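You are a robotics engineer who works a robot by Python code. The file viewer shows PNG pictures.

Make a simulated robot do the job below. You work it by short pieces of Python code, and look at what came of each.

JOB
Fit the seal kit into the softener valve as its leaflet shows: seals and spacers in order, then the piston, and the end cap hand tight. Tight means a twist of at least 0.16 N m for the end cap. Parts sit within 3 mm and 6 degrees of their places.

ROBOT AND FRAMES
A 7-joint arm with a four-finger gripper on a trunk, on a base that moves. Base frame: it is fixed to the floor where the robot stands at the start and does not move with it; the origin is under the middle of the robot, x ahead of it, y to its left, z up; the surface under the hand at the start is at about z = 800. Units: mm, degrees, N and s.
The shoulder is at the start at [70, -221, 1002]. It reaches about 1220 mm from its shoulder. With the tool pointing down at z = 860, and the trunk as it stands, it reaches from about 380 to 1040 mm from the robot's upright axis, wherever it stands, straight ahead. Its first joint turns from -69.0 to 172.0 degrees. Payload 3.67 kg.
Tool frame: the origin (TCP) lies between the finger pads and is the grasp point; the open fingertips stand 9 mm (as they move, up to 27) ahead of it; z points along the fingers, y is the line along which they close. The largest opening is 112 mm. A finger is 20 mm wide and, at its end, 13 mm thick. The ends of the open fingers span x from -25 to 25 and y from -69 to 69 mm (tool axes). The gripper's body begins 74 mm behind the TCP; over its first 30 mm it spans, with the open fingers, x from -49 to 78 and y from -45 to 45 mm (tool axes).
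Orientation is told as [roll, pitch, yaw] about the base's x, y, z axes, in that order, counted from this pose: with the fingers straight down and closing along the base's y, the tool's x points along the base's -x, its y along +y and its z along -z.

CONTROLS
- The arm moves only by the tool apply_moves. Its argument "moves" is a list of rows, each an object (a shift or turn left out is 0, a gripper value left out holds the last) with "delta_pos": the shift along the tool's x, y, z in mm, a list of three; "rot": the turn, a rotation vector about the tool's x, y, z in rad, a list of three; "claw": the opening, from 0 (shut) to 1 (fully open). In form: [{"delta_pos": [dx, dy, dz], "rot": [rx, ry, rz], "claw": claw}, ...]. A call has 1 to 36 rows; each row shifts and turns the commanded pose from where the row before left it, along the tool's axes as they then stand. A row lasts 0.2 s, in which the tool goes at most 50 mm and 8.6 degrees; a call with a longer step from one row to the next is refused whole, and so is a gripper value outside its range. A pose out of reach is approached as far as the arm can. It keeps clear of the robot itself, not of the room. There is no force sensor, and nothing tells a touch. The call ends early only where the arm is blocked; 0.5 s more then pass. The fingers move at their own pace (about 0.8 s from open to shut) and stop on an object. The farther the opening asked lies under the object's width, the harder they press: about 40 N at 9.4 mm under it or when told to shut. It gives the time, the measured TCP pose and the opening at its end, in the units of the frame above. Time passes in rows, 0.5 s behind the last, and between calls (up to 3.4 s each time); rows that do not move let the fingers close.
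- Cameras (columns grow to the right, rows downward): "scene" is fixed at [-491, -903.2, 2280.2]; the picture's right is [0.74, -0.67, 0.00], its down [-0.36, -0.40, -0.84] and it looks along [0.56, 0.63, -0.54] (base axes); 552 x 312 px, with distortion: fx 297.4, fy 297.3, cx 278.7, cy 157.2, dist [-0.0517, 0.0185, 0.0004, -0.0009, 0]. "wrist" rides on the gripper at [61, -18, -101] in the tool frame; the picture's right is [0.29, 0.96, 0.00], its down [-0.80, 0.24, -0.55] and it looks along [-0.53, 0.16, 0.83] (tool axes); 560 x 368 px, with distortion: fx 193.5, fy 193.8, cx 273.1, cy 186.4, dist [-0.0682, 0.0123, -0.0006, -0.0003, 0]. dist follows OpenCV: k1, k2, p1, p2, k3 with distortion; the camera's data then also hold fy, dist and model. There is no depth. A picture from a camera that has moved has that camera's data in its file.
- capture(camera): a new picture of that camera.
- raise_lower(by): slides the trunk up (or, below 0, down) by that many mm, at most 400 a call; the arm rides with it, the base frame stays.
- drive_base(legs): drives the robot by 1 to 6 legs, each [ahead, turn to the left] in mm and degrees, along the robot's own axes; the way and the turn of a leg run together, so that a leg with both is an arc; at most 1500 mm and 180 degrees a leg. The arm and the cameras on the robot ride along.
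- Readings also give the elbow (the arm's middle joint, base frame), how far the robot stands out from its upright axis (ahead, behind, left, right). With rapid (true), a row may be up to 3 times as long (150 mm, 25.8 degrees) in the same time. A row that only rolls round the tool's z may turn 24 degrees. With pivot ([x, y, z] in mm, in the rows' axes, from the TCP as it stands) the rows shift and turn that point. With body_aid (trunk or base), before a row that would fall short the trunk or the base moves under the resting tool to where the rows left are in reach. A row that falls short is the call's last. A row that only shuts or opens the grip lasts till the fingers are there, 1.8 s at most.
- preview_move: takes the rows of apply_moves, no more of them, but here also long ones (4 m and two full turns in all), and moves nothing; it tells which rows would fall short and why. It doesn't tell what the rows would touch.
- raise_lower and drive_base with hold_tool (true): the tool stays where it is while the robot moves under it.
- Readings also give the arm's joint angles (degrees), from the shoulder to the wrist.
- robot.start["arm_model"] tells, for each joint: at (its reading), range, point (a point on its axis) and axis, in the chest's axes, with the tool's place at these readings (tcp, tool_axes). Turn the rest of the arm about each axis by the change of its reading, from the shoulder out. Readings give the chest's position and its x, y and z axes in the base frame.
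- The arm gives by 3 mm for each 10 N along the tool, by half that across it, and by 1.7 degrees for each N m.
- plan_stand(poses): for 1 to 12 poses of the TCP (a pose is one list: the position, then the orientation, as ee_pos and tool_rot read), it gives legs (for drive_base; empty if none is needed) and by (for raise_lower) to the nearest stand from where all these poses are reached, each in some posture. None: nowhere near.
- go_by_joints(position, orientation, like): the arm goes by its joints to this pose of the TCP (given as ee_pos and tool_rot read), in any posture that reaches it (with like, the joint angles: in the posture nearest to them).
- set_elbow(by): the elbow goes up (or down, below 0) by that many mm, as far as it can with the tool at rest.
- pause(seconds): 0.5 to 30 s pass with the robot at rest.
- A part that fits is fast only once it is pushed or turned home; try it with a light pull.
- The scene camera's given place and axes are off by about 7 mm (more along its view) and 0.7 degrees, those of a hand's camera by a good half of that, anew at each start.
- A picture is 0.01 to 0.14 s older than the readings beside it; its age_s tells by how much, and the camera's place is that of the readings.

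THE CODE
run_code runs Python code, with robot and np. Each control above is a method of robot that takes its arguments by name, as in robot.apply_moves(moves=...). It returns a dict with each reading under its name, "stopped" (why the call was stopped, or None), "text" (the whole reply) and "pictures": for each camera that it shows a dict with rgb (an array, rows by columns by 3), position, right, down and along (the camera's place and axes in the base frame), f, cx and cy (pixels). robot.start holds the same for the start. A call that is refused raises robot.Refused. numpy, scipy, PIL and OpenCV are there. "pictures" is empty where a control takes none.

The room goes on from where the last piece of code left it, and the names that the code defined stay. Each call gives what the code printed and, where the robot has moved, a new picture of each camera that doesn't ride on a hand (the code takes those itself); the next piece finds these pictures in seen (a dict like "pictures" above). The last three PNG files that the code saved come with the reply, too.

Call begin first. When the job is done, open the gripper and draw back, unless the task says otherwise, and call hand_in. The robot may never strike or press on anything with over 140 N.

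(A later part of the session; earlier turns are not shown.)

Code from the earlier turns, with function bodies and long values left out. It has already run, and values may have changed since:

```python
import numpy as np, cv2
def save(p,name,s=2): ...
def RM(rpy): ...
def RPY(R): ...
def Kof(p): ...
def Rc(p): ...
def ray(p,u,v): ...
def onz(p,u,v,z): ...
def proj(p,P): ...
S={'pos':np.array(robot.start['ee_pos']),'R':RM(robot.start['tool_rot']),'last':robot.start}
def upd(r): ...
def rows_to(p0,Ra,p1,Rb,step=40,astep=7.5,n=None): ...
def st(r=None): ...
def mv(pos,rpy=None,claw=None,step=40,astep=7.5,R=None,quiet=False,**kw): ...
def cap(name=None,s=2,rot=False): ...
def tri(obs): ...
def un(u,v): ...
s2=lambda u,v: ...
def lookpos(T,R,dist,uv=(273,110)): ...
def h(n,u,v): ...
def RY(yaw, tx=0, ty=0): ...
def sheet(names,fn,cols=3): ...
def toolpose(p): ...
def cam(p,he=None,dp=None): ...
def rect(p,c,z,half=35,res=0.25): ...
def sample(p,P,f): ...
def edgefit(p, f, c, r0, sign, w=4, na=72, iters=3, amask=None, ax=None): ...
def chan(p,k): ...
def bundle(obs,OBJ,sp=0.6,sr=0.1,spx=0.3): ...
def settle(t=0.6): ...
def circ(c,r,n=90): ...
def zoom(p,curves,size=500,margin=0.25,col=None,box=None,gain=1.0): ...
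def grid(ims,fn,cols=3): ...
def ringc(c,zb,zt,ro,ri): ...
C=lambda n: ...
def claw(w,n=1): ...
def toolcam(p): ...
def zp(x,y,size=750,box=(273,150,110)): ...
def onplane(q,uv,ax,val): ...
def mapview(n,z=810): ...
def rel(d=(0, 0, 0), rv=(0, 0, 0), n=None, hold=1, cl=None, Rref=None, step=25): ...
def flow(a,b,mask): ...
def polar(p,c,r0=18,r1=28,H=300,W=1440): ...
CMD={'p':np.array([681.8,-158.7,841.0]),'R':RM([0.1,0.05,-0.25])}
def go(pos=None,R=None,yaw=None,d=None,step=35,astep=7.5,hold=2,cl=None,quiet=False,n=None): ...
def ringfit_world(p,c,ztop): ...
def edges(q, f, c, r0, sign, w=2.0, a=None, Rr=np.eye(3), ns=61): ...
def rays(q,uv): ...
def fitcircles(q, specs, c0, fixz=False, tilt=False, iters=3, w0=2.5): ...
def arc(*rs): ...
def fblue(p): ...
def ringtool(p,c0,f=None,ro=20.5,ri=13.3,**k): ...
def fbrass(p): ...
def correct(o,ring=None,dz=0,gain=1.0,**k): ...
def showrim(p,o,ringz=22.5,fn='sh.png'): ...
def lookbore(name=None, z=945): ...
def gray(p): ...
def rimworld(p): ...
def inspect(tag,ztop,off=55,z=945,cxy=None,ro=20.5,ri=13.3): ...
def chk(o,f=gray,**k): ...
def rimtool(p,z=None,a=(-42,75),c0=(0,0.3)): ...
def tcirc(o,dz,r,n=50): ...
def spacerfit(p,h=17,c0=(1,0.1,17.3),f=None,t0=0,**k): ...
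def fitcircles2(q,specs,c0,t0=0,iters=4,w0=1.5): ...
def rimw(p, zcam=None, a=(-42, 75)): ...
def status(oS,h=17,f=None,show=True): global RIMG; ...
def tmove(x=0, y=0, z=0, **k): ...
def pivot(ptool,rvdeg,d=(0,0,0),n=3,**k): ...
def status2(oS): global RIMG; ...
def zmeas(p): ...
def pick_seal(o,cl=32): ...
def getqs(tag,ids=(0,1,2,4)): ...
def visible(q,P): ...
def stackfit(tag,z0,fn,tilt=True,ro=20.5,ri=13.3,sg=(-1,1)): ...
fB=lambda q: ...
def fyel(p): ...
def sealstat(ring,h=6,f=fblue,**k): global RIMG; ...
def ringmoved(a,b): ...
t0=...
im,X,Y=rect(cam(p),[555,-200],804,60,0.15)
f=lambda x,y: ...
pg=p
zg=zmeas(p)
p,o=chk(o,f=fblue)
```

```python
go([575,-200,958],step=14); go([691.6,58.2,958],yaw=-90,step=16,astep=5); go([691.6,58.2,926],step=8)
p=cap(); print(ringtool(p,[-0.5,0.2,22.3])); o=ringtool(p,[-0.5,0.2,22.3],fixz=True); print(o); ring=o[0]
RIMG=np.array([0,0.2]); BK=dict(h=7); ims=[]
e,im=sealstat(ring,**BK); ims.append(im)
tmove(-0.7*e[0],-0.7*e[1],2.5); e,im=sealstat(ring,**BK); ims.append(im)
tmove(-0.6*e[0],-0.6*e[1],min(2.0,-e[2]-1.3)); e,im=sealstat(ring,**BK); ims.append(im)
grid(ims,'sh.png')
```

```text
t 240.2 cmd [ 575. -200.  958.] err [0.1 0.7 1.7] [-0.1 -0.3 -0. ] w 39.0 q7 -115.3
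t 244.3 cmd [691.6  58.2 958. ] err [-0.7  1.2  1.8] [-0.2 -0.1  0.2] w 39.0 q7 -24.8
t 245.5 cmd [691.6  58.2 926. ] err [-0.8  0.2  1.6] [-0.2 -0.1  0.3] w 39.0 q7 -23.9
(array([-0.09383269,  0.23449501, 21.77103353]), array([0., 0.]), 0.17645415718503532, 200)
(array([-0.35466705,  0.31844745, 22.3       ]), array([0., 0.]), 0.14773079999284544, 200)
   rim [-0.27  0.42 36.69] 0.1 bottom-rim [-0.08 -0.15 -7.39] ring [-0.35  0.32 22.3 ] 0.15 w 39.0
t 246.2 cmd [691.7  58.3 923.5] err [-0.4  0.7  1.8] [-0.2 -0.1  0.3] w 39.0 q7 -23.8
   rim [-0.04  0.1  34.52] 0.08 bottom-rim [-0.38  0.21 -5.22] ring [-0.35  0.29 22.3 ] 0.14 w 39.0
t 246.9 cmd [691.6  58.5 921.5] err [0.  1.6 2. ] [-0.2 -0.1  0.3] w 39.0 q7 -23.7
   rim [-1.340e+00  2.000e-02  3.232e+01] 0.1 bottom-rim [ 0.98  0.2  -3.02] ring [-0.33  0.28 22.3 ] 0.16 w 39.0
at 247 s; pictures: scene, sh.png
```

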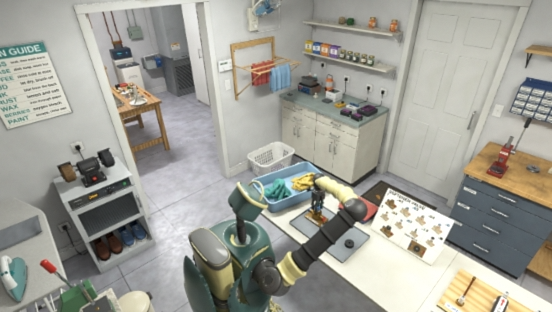

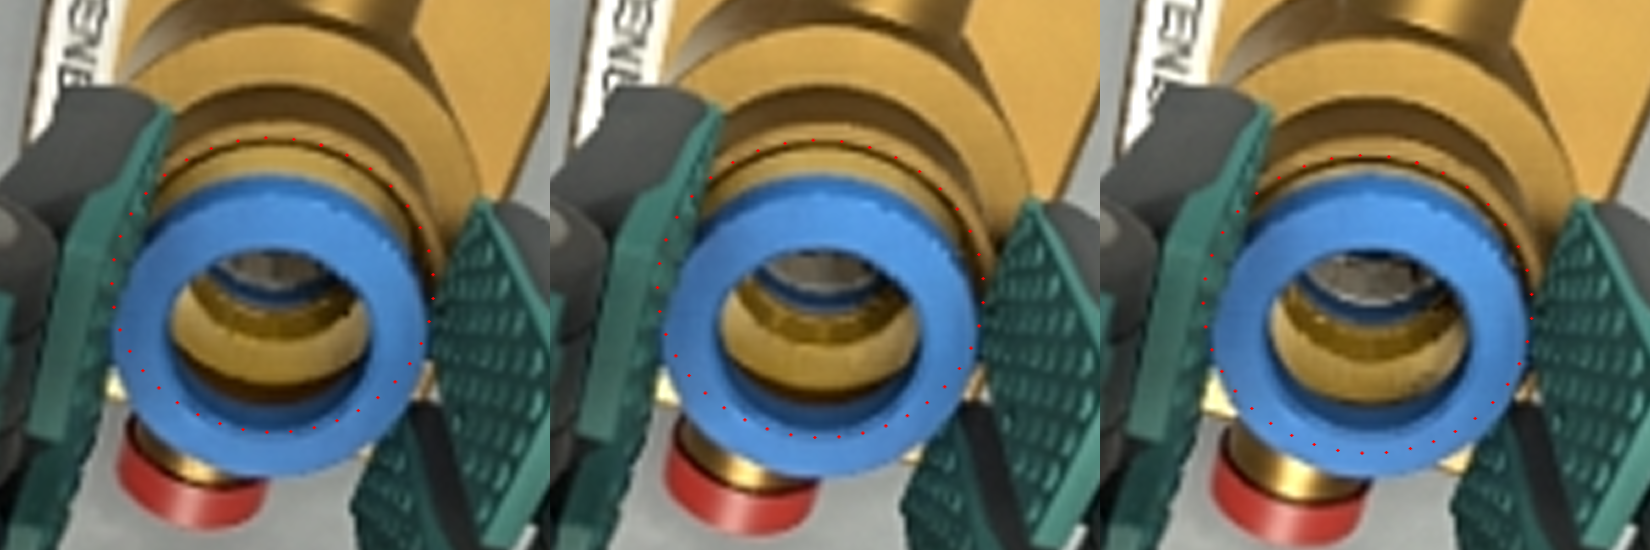

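```python
ims=[]
for dz in [1.3,1.0,1.0,1.1,1.1,0.8]:
    tmove(-0.5*e[0],-0.5*e[1],dz); e,im=sealstat(ring,**BK); ims.append(im)
    p=cap(); oT=ringtool(p,ring,fixz=True,tilt=True); print('     tilt',oT[1].round(1))
    if len(ims)==1: t0=oT[1]
    if (np.hypot(e[0],e[1])>0.9 and e[2]>-1.5) or np.abs(oT[1]-t0).max()>2: print('off'); break
grid(ims,'sh.png')
```

```text
t 247.6 cmd [691.5  58.  920.2] err [0.1 1.7 1.6] [-0.2 -0.1  0.3] w 39.0 q7 -23.7
   rim [-0.09  0.42 30.35] 0.1 bottom-rim [-0.27 -0.1  -1.05] ring [-0.34  0.25 22.3 ] 0.16 w 39.0
     tilt [ 1.5 -2.2]
t 248.3 cmd [691.5  58.1 919.2] err [-0.8  1.   1.6] [-0.2 -0.1  0.3] w 39.0 q7 -23.6
   rim [-0.06  0.36 29.55] 0.12 bottom-rim [-0.3  -0.04 -0.25] ring [-0.34  0.29 22.3 ] 0.17 w 39.0
     tilt [ 1.9 -1.9]
t 249.0 cmd [691.6  58.3 918.2] err [-0.8  0.8  2.7] [-0.2 -0.1  0.3] w 39.0 q7 -23.6
   rim [-0.03  0.39 29.65] 0.1 bottom-rim [-0.32 -0.06 -0.35] ring [-0.35  0.29 22.3 ] 0.16 w 39.0
     tilt [ 2.1 -1.9]
t 250.0 cmd [691.6  58.4 917.1] err [ 0.5 -0.   1.6] [-0.2 -0.1  0.3] w 39.0 q7 -23.6
   rim [-0.24 -0.08 27.26] 0.12 bottom-rim [-0.09  0.37  2.04] ring [-0.34  0.33 22.3 ] 0.15 w 39.0
     tilt [ 2.  -1.5]
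t 250.6 cmd [691.4  58.5 916. ] err [0.2 0.4 2.4] [-0.2 -0.1  0.3] w 39.0 q7 -23.5
   rim [-0.24  0.27 26.97] 0.13 bottom-rim [-0.09  0.03  2.33] ring [-0.34  0.33 22.3 ] 0.15 w 39.0
     tilt [ 2.  -1.2]
t 251.3 cmd [691.4  58.5 915.2] err [0.2 0.4 3.2] [-0.2 -0.1  0.3] w 39.0 q7 -23.6
   rim [-0.24  0.27 26.97] 0.13 bottom-rim [-0.09  0.02  2.33] ring [-0.34  0.34 22.3 ] 0.16 w 39.0
     tilt [ 1.8 -0.9]
at 251 s; pictures: scene, sh.png
```

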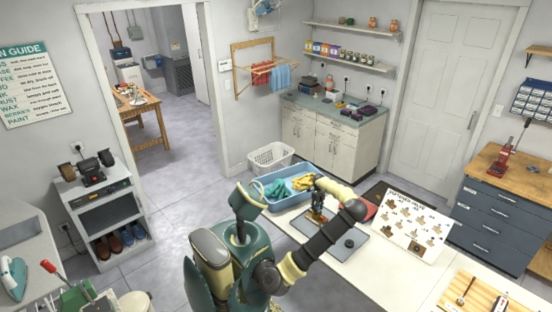

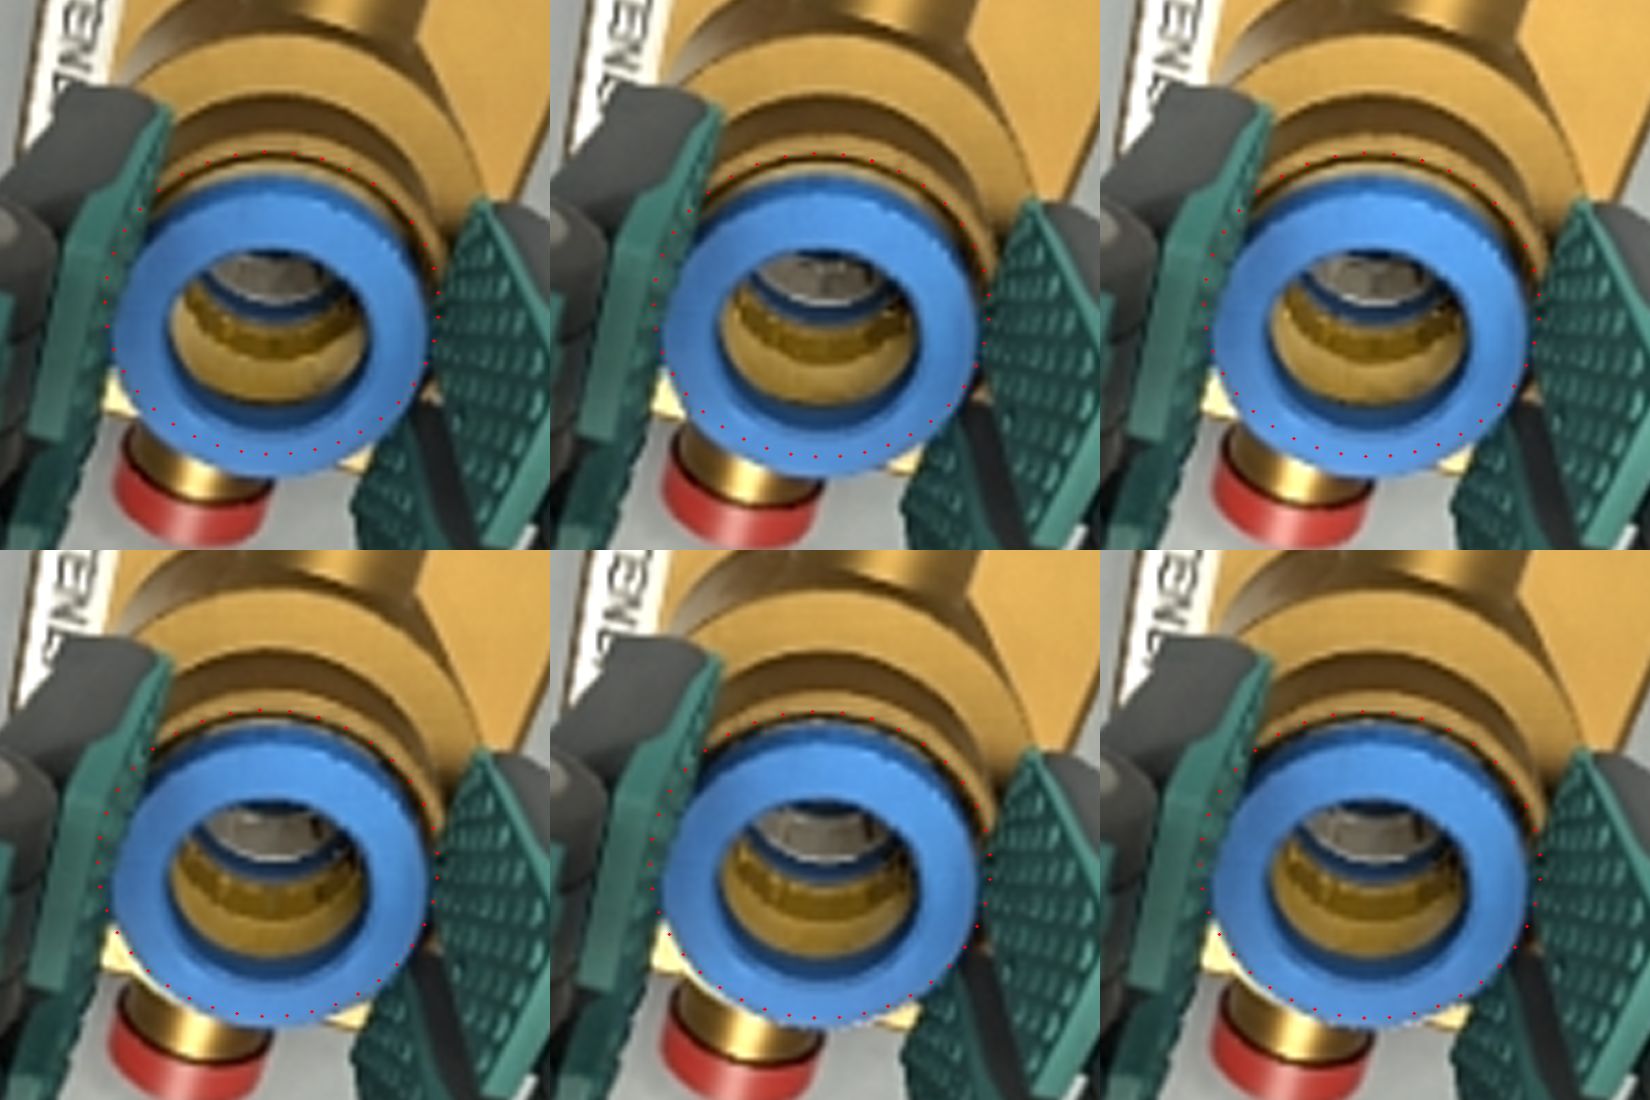

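```python
tmove(0,0,-0.8)
r=claw(47,3); print(r['width'])
go(d=[0,0,25],step=10,cl=60); claw(100)
qs=inspect('i5_',887.3)
for tl in(False,True): stackfit('i5_',887.3,fB,tl)
```

```text
t 252.0 cmd [691.4  58.5 916. ] err [0.2 0.4 2.4] [-0.2 -0.1  0.3] w 39.0 q7 -23.6
47.0
t 254.5 cmd [691.4  58.5 941. ] err [-1.2  0.6  2.5] [-0.2 -0.1  0.3] w 60.2 q7 -24.2
i5_ centre [691.2  58.9 888.5] tilt [-0.  0.] dr -0.0 res 0.06
i5_ centre [691.3  59.  888.3] tilt [-0.7  0.3] dr 0.07 res 0.05
at 261 s; pictures: scene, sh.png
```

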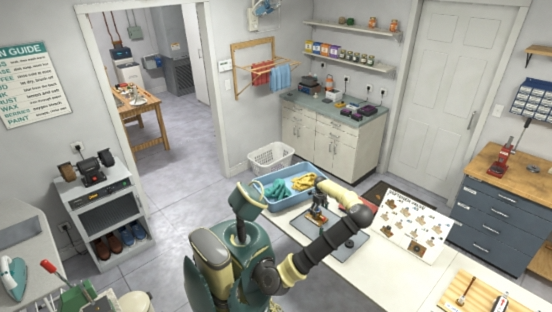

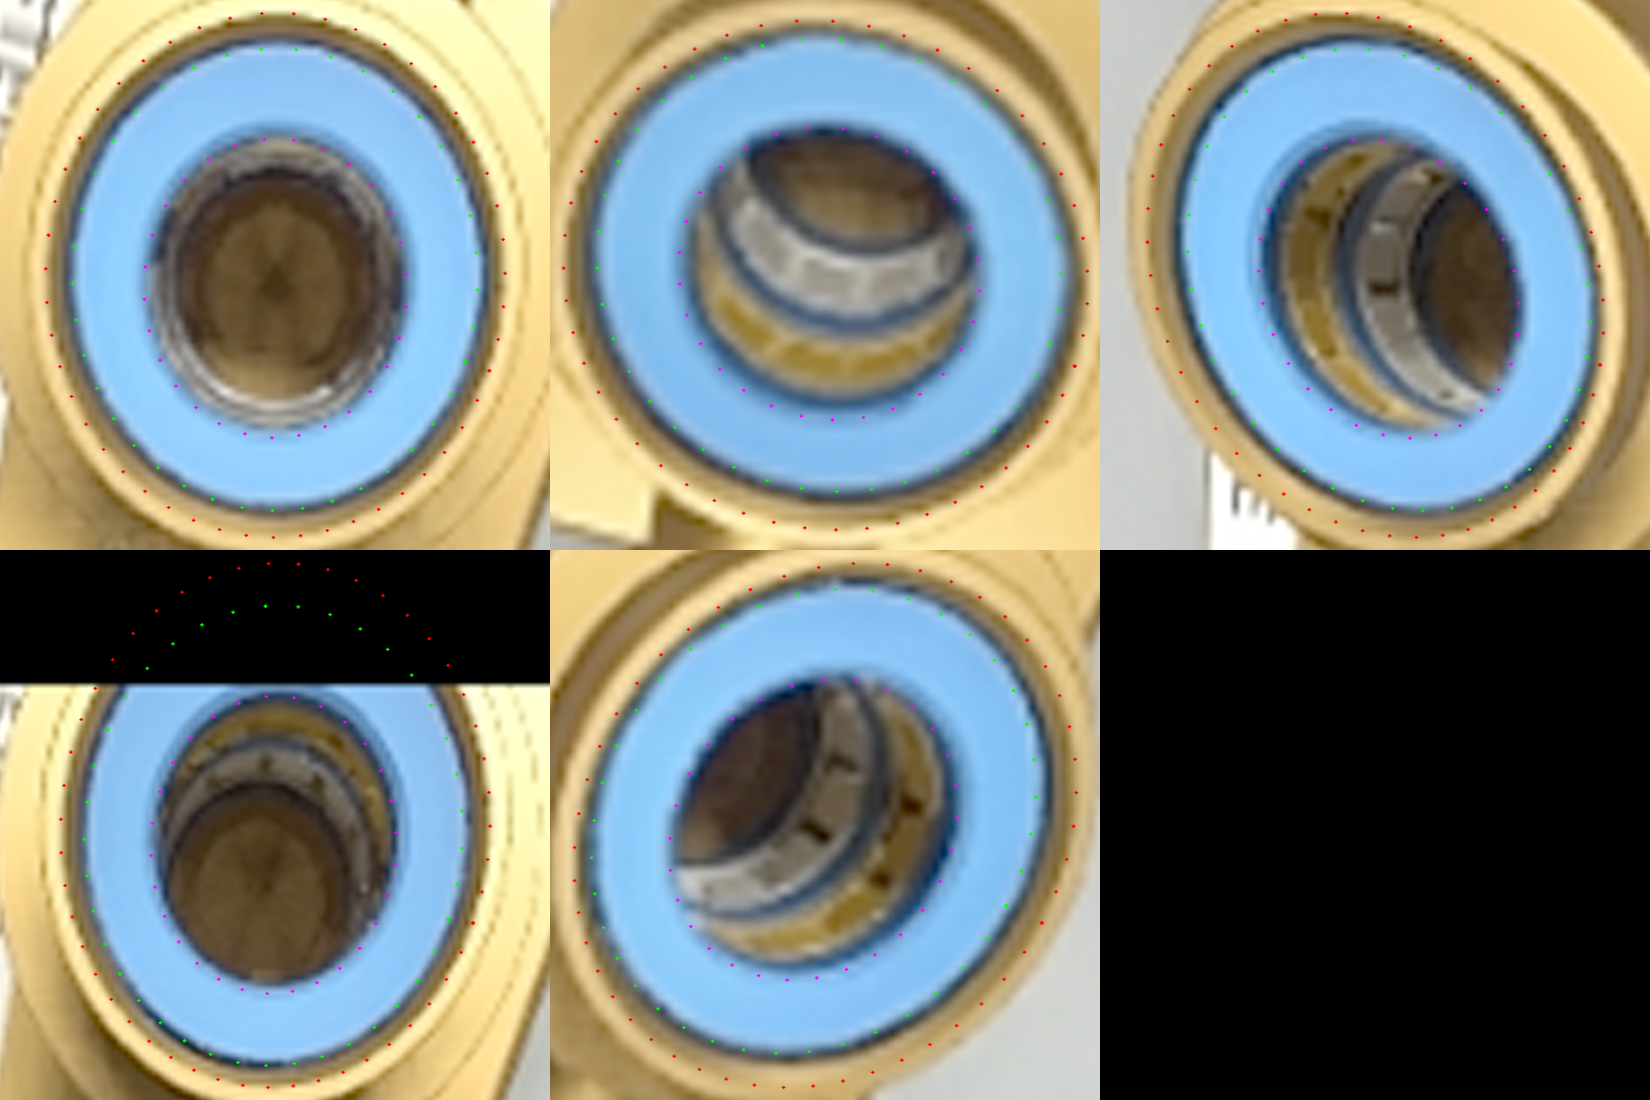

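```python
go([640,-20,965],cl=45)
go([606.7,-59.5,945]); pA=cap()
go([606.7,-59.5,915],step=10); p=cap('w'); print(zmeas(p))
def fgreen(p): im=p['rgb'].astype(float); return im[...,1]-0.5*(im[...,0]+im[...,2])
def pcurves(c,zb=804,zt=860,zr=895,r=12,rr=4.7): return [circ([c[0],c[1],zb],r,40),circ([c[0],c[1],zt],r,40),circ([c[0],c[1],zt],rr,20),circ([c[0],c[1],zr],rr,20)]
grid([zoom(cam(x),pcurves([606.5,-59.3]),size=750) for x in(pA,p)],'sh.png',2)
```

```text
t 261.6 cmd [640. -20. 965.] err [-0.9  0.8  0.2] [-0.1 -0.1  0.3] w 45.2 q7 -23.9
t 262.6 cmd [606.7 -59.5 945. ] err [-0.8  1.1  0.1] [-0.1 -0.2  0.3] w 45.2 q7 -22.5
t 263.6 cmd [606.7 -59.5 915. ] err [-0.3  1.2  0.9] [-0.2 -0.1  0.3] w 45.2 q7 -21.4
915.9090010795819
at 264 s; pictures: scene, w.png, sh.png
```

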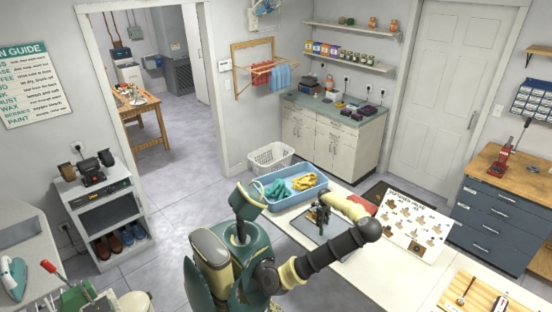

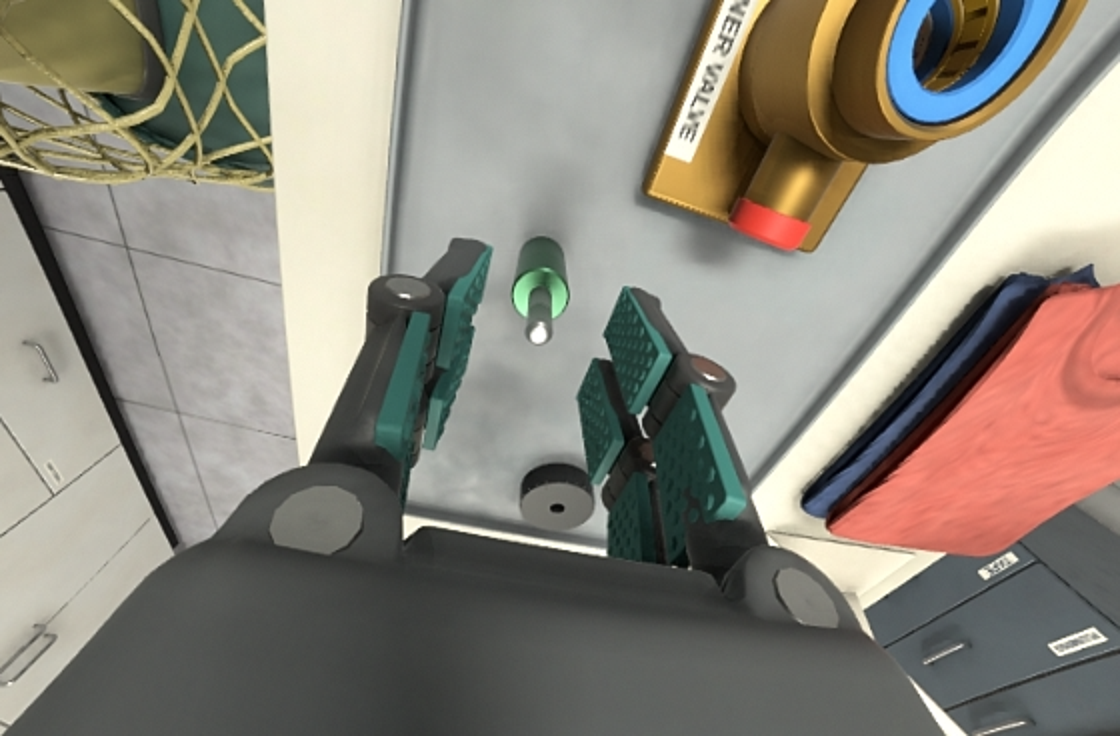

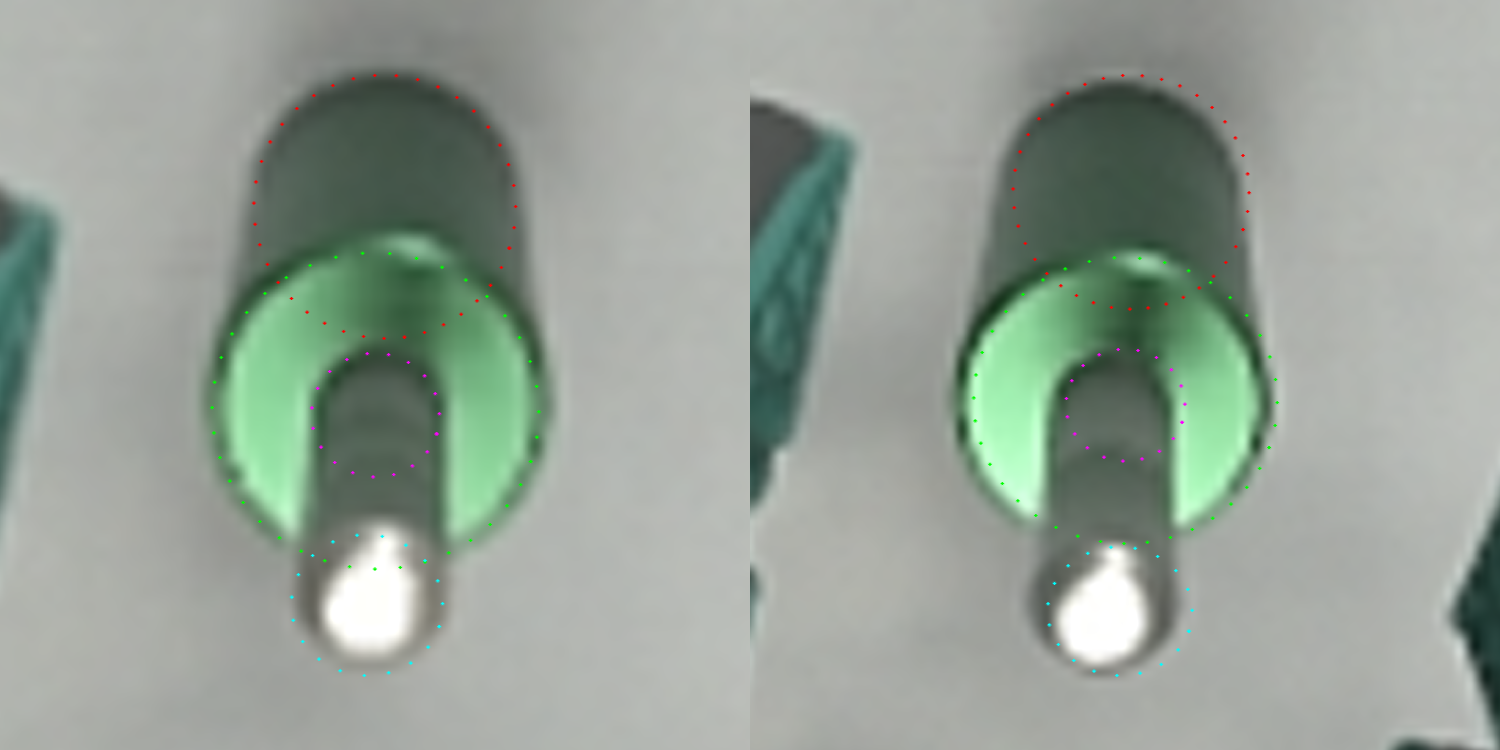

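```python
def pistfit(p,c0,h=55.5,r=12.3):
    q=toolcam(p); g=gray(p); fg=fgreen(p)
    ot=fitcircles(q,[(fg,r,-1,0,arc((60,150),(210,290)))],c0,fixz=True,w0=2)
    ob=fitcircles(q,[(g,r,1,0,arc((-85,70)))],[c0[0],c0[1],c0[2]+h-1],fixz=True,w0=2.2)
    return ot,ob
def showp(p,ot,ob,size=650):
    return zoom(toolcam(p),[circ(ot[0],12.3,30),circ(ob[0],12.3,30)],size=size,box=(270,160,55))
ot,ob=pistfit(p,[0,0.3,zmeas(p)-859.5]); print(ot,ob)
correct(ot,dz=-20,gain=0.8); p=cap(); ot,ob=pistfit(p,[0,0.3,zmeas(p)-859.5]); print(ot,ob)
correct(ot,dz=-12,gain=0.6); p=cap(); ot,ob=pistfit(p,[0,0.3,zmeas(p)-859.5]); print(ot,ob)
correct(ot,dz=873-CMD['p'][2],gain=0.6); p=cap('w'); ot,ob=pistfit(p,[0,0.3,zmeas(p)-859.5]); print(ot,ob)
grid([showp(p,ot,ob)],'sh.png',1)
```

```text
(array([ 1.17447415, -0.08132695, 56.40900108]), array([0., 0.]), 0.31977015992850877, 54) (array([ 4.62980788e-01, -6.81489977e-02,  1.10909001e+02]), array([0., 0.]), 0.08526788386951178, 52)
t 265.5 cmd [606.4 -58.6 895. ] err [-0.4  0.5  2.7] [-0.2 -0.1  0.3] w 45.2 q7 -20.4
(array([-1.67487399,  0.14120092, 37.50105269]), array([0., 0.]), 0.20527408654044166, 53) (array([-1.88434659,  0.20356991, 92.00105269]), array([0., 0.]), 0.07954904822612807, 52)
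t 266.8 cmd [606.4 -59.6 883. ] err [-0.3  0.9  2.7] [-0.2 -0.1  0.3] w 45.2 q7 -19.9
(array([-1.12707848, -0.22220574, 26.14321396]), array([0., 0.]), 0.05742548175633466, 53) (array([-0.66144101, -0.09511451, 80.64321396]), array([0., 0.]), 0.13901176208315302, 52)
t 267.8 cmd [606.1 -60.2 873. ] err [0.9 0.5 2.5] [-0.2 -0.1  0.3] w 45.2 q7 -19.6
(array([-0.52660948, -0.03850502, 15.70153999]), array([0., 0.]), 0.11630614439600429, 54) (array([-2.00974283e-01,  3.48285750e-02,  7.02015400e+01]), array([0., 0.]), 0.07512976553745077, 52)
at 268 s; pictures: scene, w.png, sh.png
```

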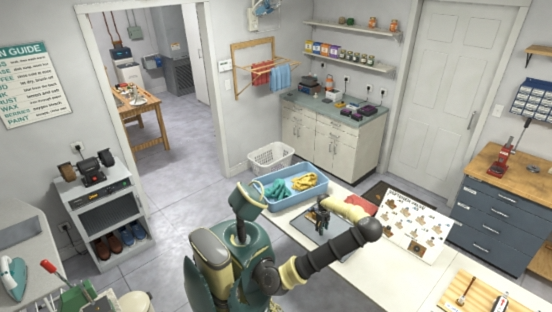

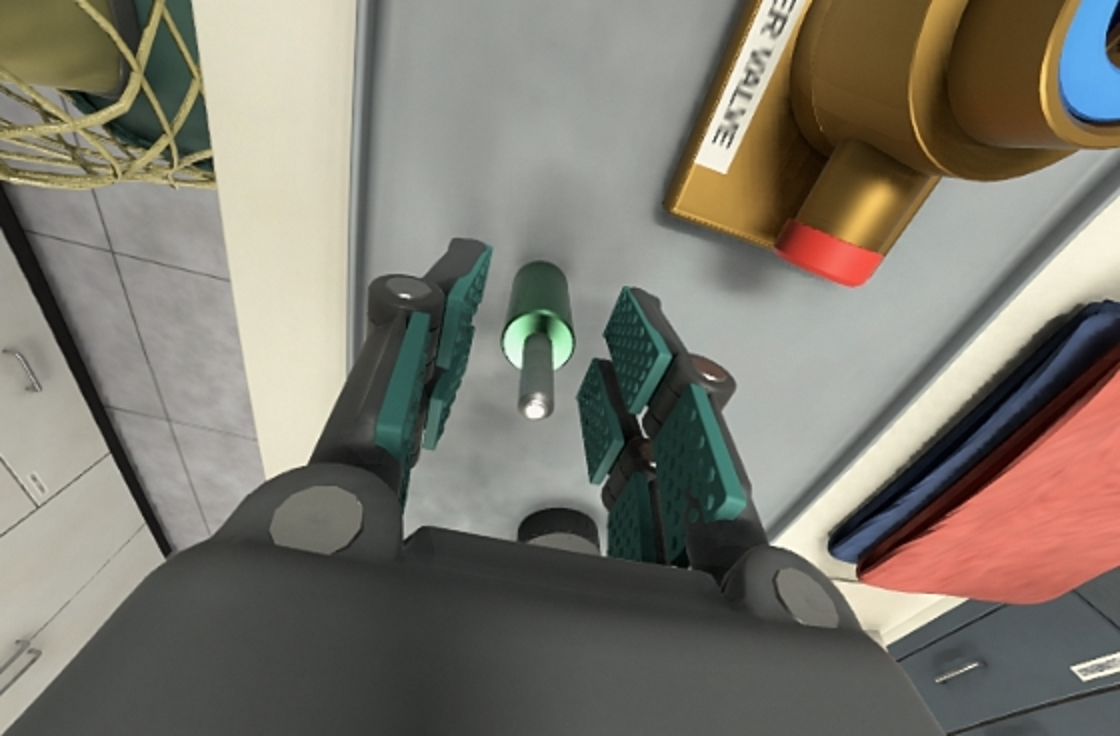

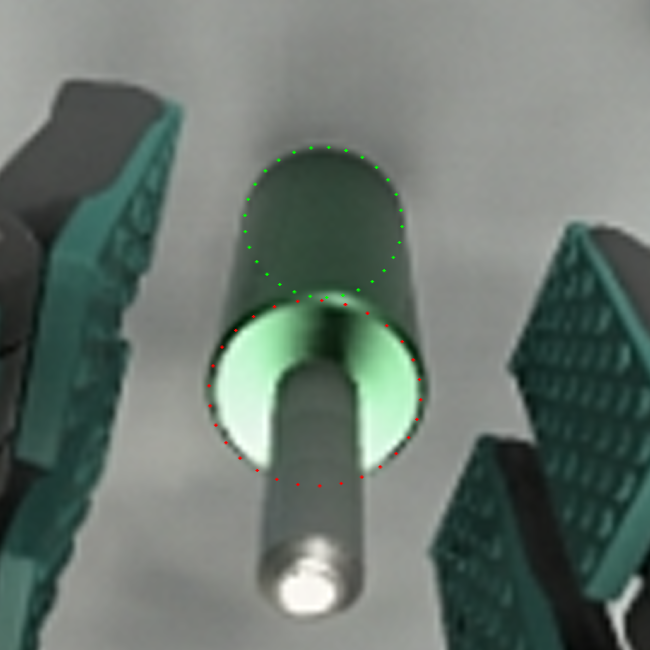

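```python
correct(ot,dz=-3,gain=0.4); p=cap(); ot,ob=pistfit(p,[0,0.3,zmeas(p)-859.5]); print(ot[0],ob[0]); ims=[showp(p,ot,ob,550)]
claw(29); r=claw(14,3); print(r['width']); p=cap(); zt=zmeas(p)-859.5; ot,ob=pistfit(p,[0,0.3,zt]); print(ot[0],ob[0]); ims.append(showp(p,ot,ob,550))
go(d=[0,0,4],step=2); p=cap(); ot,ob=pistfit(p,[0,0.3,zt]); print(ot[0],ob[0])
go(d=[0,-10,0]); p=cap(); ot,ob=pistfit(p,[0,0.3,zt]); print(ot[0],ob[0])
go(d=[0,0,10],step=4); p=cap(); ot,ob=pistfit(p,[0,0.3,zt]); print(ot[0],ob[0]); ims.append(showp(p,ot,ob,550))
grid(ims,'sh.png')
```

```text
t 268.5 cmd [606.  -60.5 870. ] err [0.3 0.7 1.3] [-0.2 -0.1  0.3] w 45.2 q7 -19.5
[-0.24707784 -0.10410941 11.80056099] [ 0.2692222  -0.11197754 66.30056099]
23.0
[-0.32987506 -0.17931202 11.91961201] [-0.1570858   0.42263    66.41961201]
t 271.4 cmd [606.  -60.5 874. ] err [0.9 0.4 1.6] [-0.1 -0.1  0.3] w 23.0 q7 -19.6
[-0.11428732 -0.19201272 11.91961201] [-0.1551536   0.42316551 66.41961201]
t 272.3 cmd [606.  -70.5 874. ] err [0.9 0.1 1.4] [-0.1 -0.1  0.3] w 23.0 q7 -20.2
[-0.25548563 -0.17265473 11.91961201] [-0.15578073  0.41967252 66.41961201]
t 273.4 cmd [606.  -70.5 884. ] err [0.7 1.6 2.4] [-0.1 -0.1  0.3] w 23.0 q7 -20.7
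[-0.34613995 -0.17935879 11.91961201] [-0.1645802   0.40577335 66.41961201]
at 273 s; pictures: scene, sh.png
```

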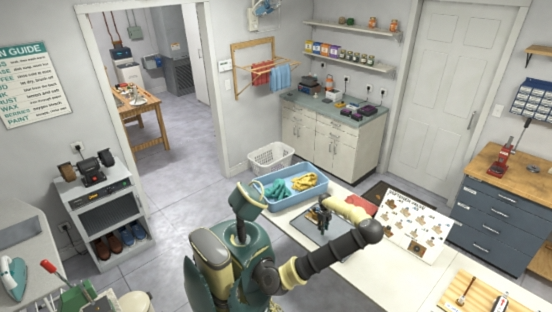

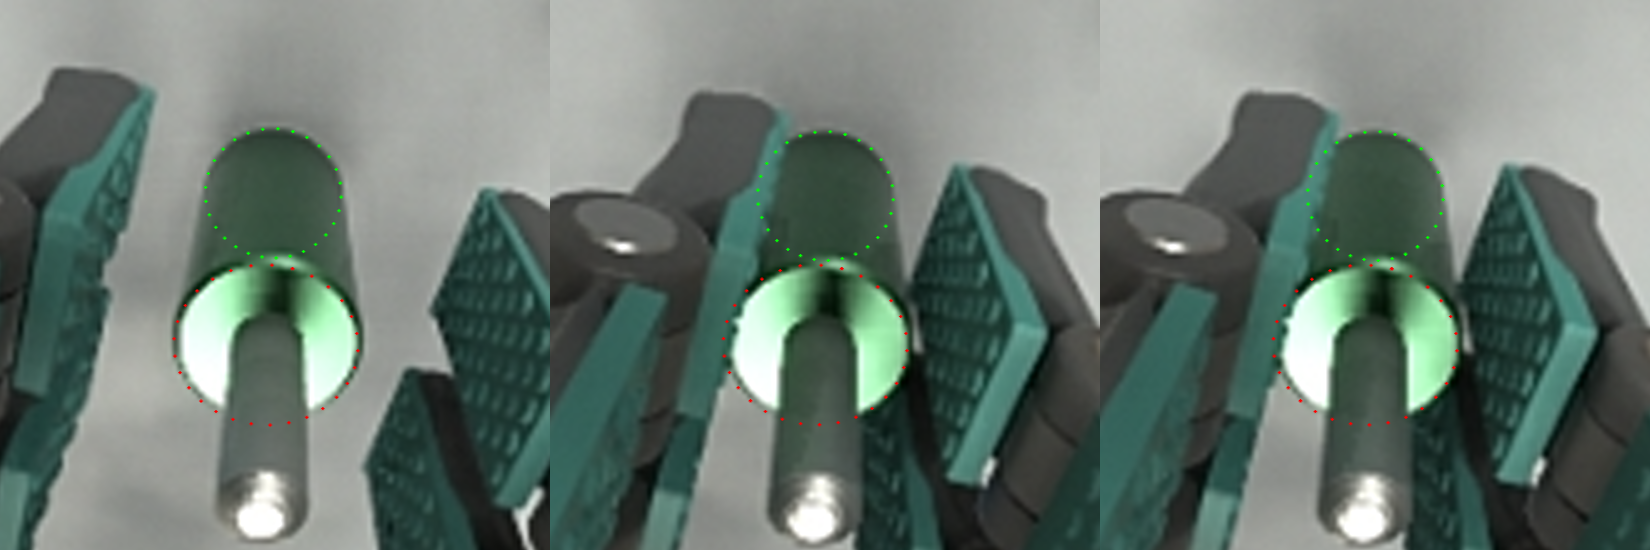

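```python
go([606,-70,985],step=14); go([691.6,58.3,985],step=16); go([691.6,58.3,962],step=8)
p=cap('w'); RIMG=np.array([0,0.2]); o,Rl,q2=rimw(p,a=(-35,80)); print(o)
PB=np.array([-0.2,0.25,67.4])
grid([zoom(q2,[],size=750,box=(272,130,45)),zoom(q2,[circ(o[0],22.7,50),circ(o[0]+[0.4,0,2.6],13.3,40),circ(Rl@PB,12.3,30)],size=750,box=(272,130,45))],'sh.png',2)
```

```text
t 275.5 cmd [606. -70. 985.] err [-0.5  2.4  0.9] [-0.1 -0.1  0.3] w 23.0 q7 -24.4
t 278.0 cmd [691.6  58.3 985. ] err [-0.4  1.1  2.5] [-0.1 -0.1  0.3] w 23.0 q7 -25.9
t 279.2 cmd [691.6  58.3 962. ] err [1.5 1.8 1.5] [-0.1 -0.1  0.3] w 23.0 q7 -25.2
(array([-0.79731724, -0.92529128, 72.70137815]), array([0., 0.]), 0.1142744946625367, 76)
at 279 s; pictures: scene, w.png, sh.png
```

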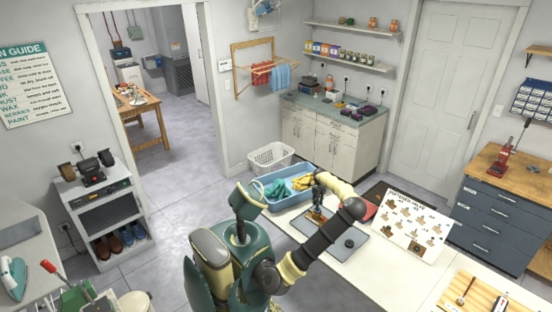

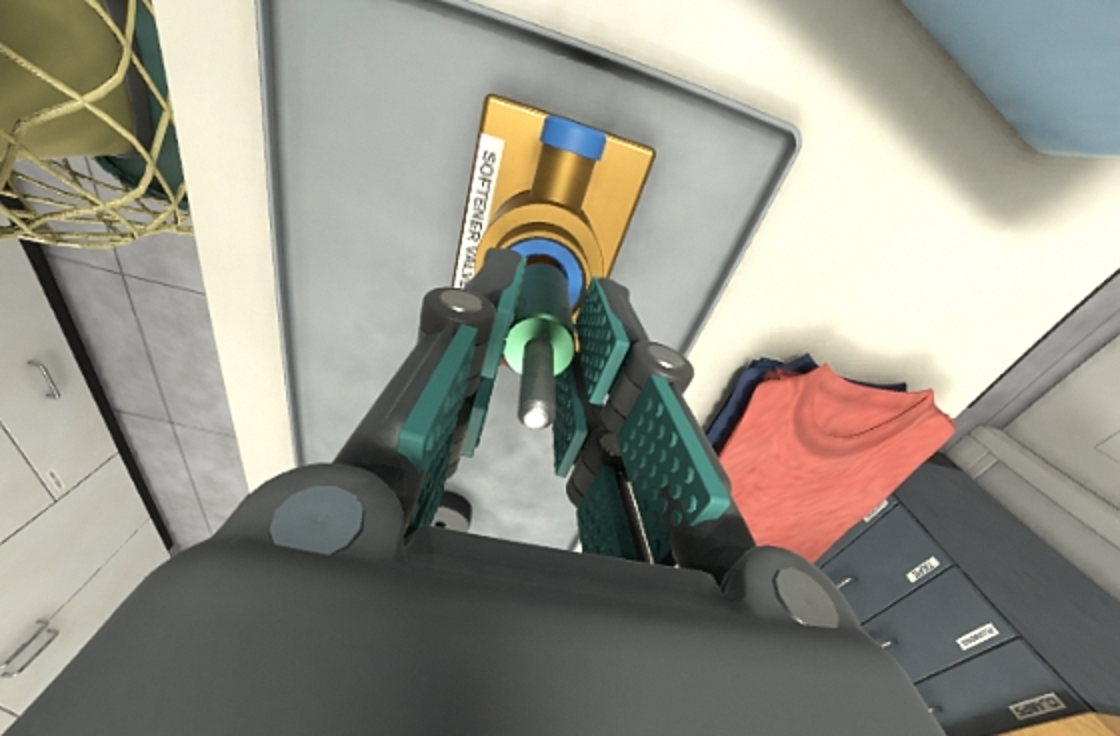

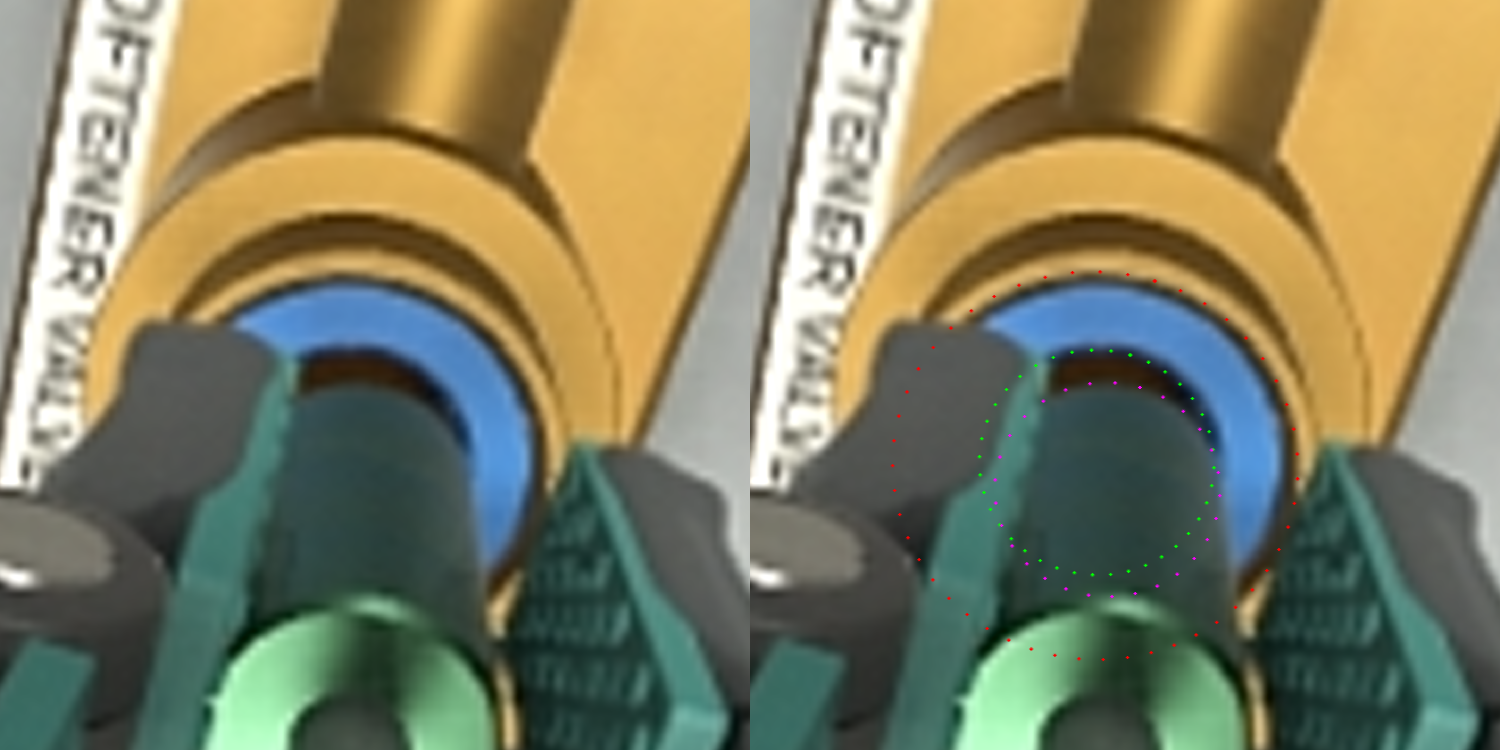

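```python
pref=p
def pstat():
    global RIMG
    p=cap(); o,Rl,q2=rimw(p,a=(-30,80)); RIMG=o[0][:2]
    n=Rl@np.array([0,0,1.]); b=Rl@PB; at=b+n*(min(o[0][2]+2.6,b[2])-b[2])
    e=np.r_[at[:2]-o[0][:2]-[0.25,0],b[2]-o[0][2]-2.6]
    fl=flow(pref,p,(260,190,278,216))
    print('   rim',o[0].round(2),round(o[2],2),'foot-hole',e.round(2),'rod shift px',fl.round(2),'w',S['last']['width'])
    return e,fl,zoom(q2,[circ(o[0],22.7,40)],size=550,box=(272,160,60))
ims=[]
e,fl,im=pstat()
for dz in [3,2,1.3,1.3,1.5,2]:
    tmove(-0.6*e[0],-0.6*e[1],dz); e,fl,im=pstat(); ims.append(im)
    if np.abs(fl).max()>0.6: print('tilt'); break
grid(ims,'sh.png')
```

```text
rim [-0.76 -0.98 72.7 ] 0.12 foot-hole [ 0.35  1.35 -7.9 ] rod shift px [ 0.02 -0.05] w 23.0
t 280.2 cmd [690.8  58.1 959. ] err [0.6 1.  1. ] [-0.1 -0.1  0.3] w 23.0 q7 -25.1
   rim [-0.07 -0.07 68.88] 0.09 foot-hole [-0.34  0.27 -4.08] rod shift px [0.02 0.05] w 23.0
t 280.9 cmd [690.6  58.3 957. ] err [0.8 1.3 1.4] [-0.1 -0.1  0.3] w 23.0 q7 -25.0
   rim [-0.35  0.22 67.34] 0.1 foot-hole [ 0.01 -0.05 -2.54] rod shift px [-0.  0.] w 23.0
t 281.7 cmd [690.7  58.3 955.7] err [-0.3  1.8  1.7] [-0.1 -0.1  0.3] w 23.0 q7 -24.9
   rim [-0.21  0.18 66.41] 0.09 foot-hole [-0.06  0.   -1.61] rod shift px [0.   0.03] w 23.0
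t 282.3 cmd [690.7  58.3 954.4] err [0.2 0.9 1.3] [-0.2 -0.1  0.3] w 23.0 q7 -24.8
   rim [-0.81  0.87 64.74] 0.08 foot-hole [ 0.41 -0.55  0.06] rod shift px [ 0.02 -0.01] w 23.0
t 283.0 cmd [691.   58.1 952.9] err [0.1 1.5 2.4] [-0.1 -0.1  0.3] w 23.0 q7 -24.9
   rim [-0.62  0.54 63.61] 0.07 foot-hole [ 0.26 -0.31  1.19] rod shift px [-0.    0.05] w 23.0
t 283.7 cmd [691.2  57.9 950.9] err [0.3 0.4 2.8] [-0.1 -0.1  0.3] w 23.0 q7 -24.9
   rim [ 3.000e-02 -2.000e-01  6.225e+01] 0.09 foot-hole [-0.4   0.38  2.55] rod shift px [0.01 0.03] w 23.0
at 284 s; pictures: scene, sh.png
```

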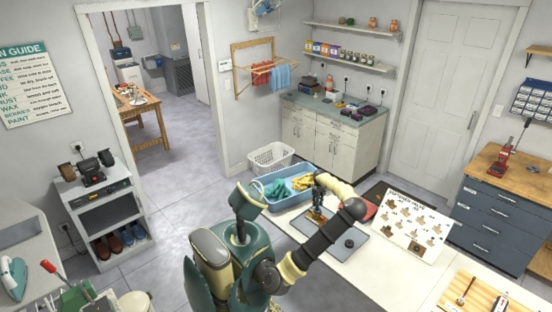

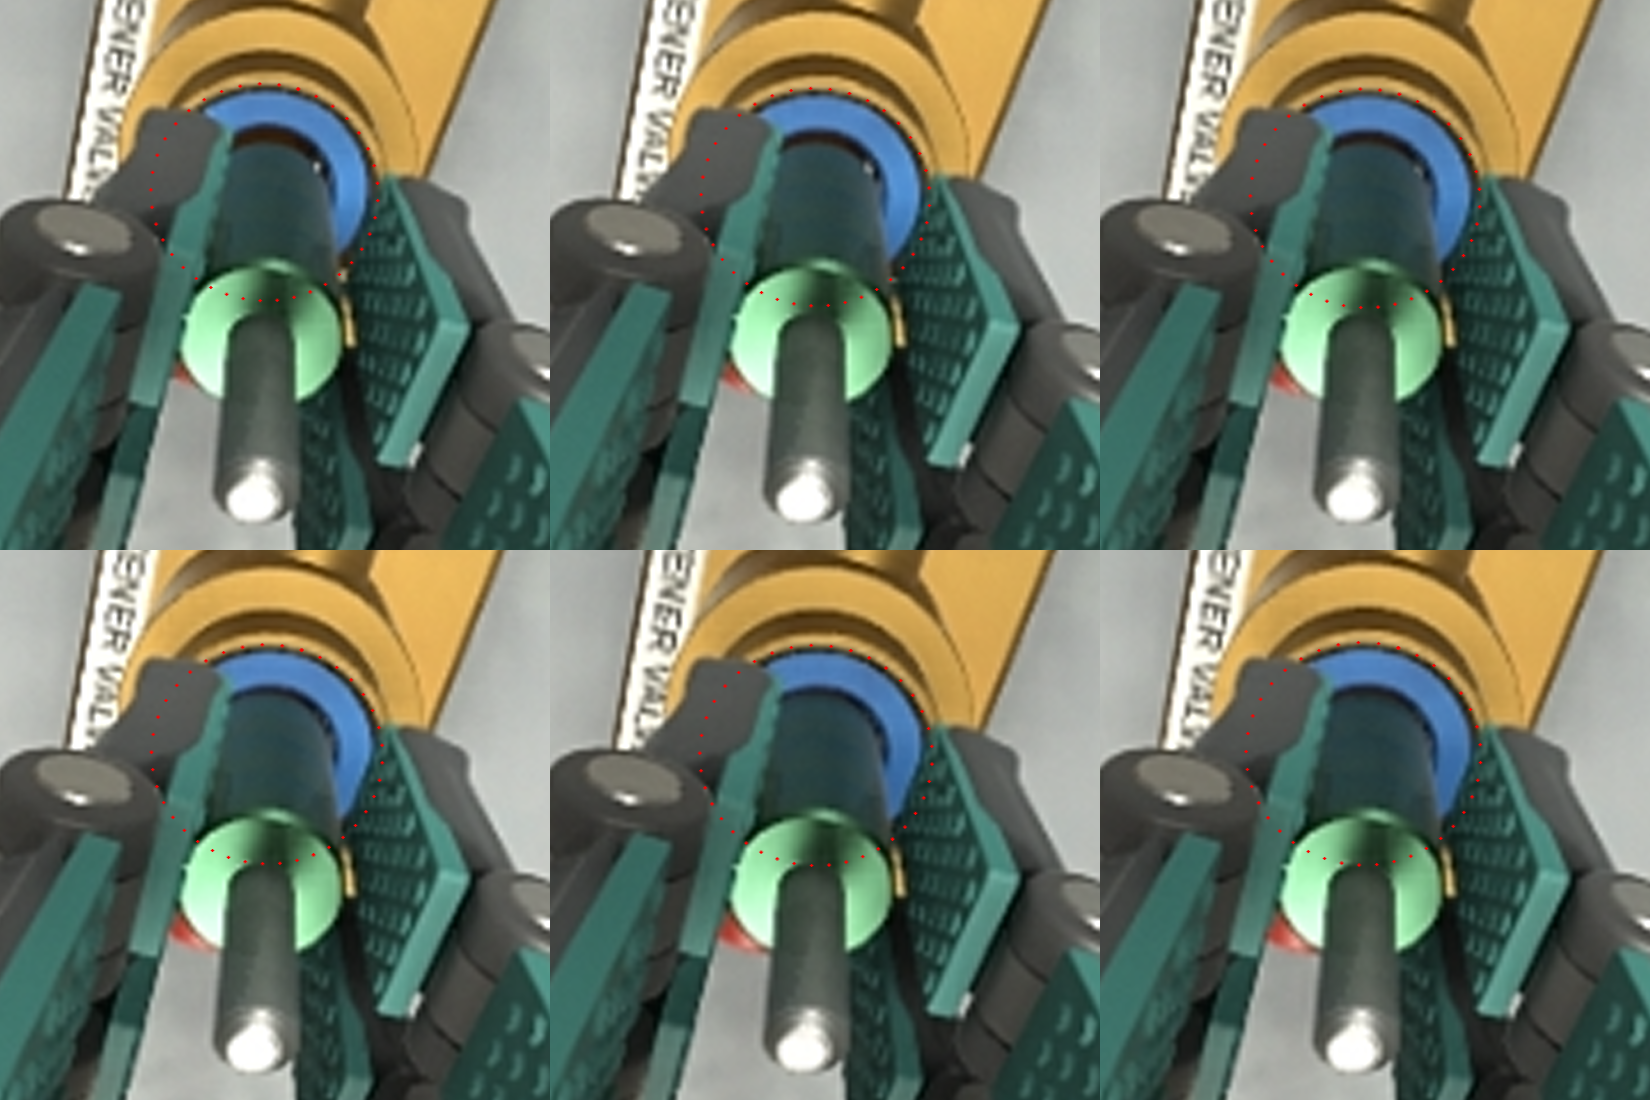

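```python
ims=[]
while CMD['p'][2]>919.5:
    tmove(-0.4*np.clip(e[0],-1,1),-0.4*np.clip(e[1],-1,1),min(3,CMD['p'][2]-918.4)); e,fl,im=pstat(); ims.append(im)
    if np.abs(fl).max()>0.6 or S['pos'][2]-CMD['p'][2]>4: print('check'); break
grid(ims[-3:],'sh.png')
```

```text
t 284.6 cmd [691.   58.1 947.9] err [-0.2  1.2  1.3] [-0.1 -0.1  0.3] w 23.0 q7 -24.7
   rim [-0.16  0.26 58.74] 0.07 foot-hole [-0.19 -0.06  6.06] rod shift px [0.01 0.01] w 23.0
t 285.6 cmd [691.   58.2 944.9] err [1.1 1.1 2.5] [-0.1 -0.1  0.3] w 23.0 q7 -24.6
   rim [-0.36  0.34 55.6 ] 0.08 foot-hole [-0.03 -0.22  9.2 ] rod shift px [-0.03  0.09] w 23.0
t 286.5 cmd [691.1  58.2 941.9] err [-0.2  0.7  1.2] [-0.1 -0.1  0.3] w 23.0 q7 -24.5
   rim [ 1.400e-01 -5.000e-02  5.202e+01] 0.11 foot-hole [-0.62  0.27 12.78] rod shift px [-0.02  0.04] w 23.0
t 287.4 cmd [691.   58.4 938.9] err [-0.   2.6  1.9] [-0.1 -0.1  0.3] w 23.0 q7 -24.4
   rim [-1.08 -0.34 49.78] 0.09 foot-hole [ 0.66  0.56 15.02] rod shift px [-0.03  0.08] w 23.0
t 288.3 cmd [690.8  58.2 935.9] err [0.5 1.4 2.4] [-0.1 -0.1  0.3] w 23.0 q7 -24.3
   rim [-0.5   0.44 47.01] 0.13 foot-hole [ 0.18 -0.22 17.79] rod shift px [-0.02  0.09] w 23.0
t 289.2 cmd [690.9  58.1 932.9] err [0.1 0.3 2.4] [-0.1 -0.1  0.3] w 23.0 q7 -24.2
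   rim [-0.85  0.61 43.65] 0.13 foot-hole [ 0.55 -0.38 21.15] rod shift px [-0.04  0.09] w 23.0
t 290.1 cmd [691.   57.9 929.9] err [-0.   1.7  1.6] [-0.1 -0.1  0.3] w 23.0 q7 -24.1
   rim [-3.800e-01 -1.000e-02  4.073e+01] 0.15 foot-hole [-0.05  0.21 24.08] rod shift px [-0.05  0.01] w 23.0
t 291.0 cmd [691.   57.9 926.9] err [0.6 1.3 1.5] [-0.1 -0.1  0.3] w 23.0 q7 -24.0
   rim [-0.55  0.3  37.54] 0.13 foot-hole [ 0.18 -0.06 27.26] rod shift px [-0.05  0.16] w 23.0
t 291.9 cmd [691.   57.8 923.9] err [0.4 1.4 2.2] [-0.1 -0.1  0.3] w 23.0 q7 -23.9
   rim [-0.28  0.5  34.63] 0.1 foot-hole [-0.08 -0.25 30.17] rod shift px [-0.01  0.08] w 23.0
t 292.8 cmd [691.1  57.8 920.9] err [-0.3  1.9  1.9] [-0.2 -0.1  0.3] w 23.0 q7 -23.8
   rim [-0.29  0.47 31.09] 0.26 foot-hole [-0.1  -0.26 33.71] rod shift px [0.02 0.08] w 23.0
t 293.5 cmd [691.2  57.9 918.4] err [-0.2  1.5  1.9] [-0.1 -0.1  0.3] w 23.0 q7 -23.7
   rim [-0.26  0.27 28.98] 0.18 foot-hole [-1.600e-01 -1.000e-02  3.582e+01] rod shift px [0.   0.11] w 23.0
at 294 s; pictures: scene, sh.png
```

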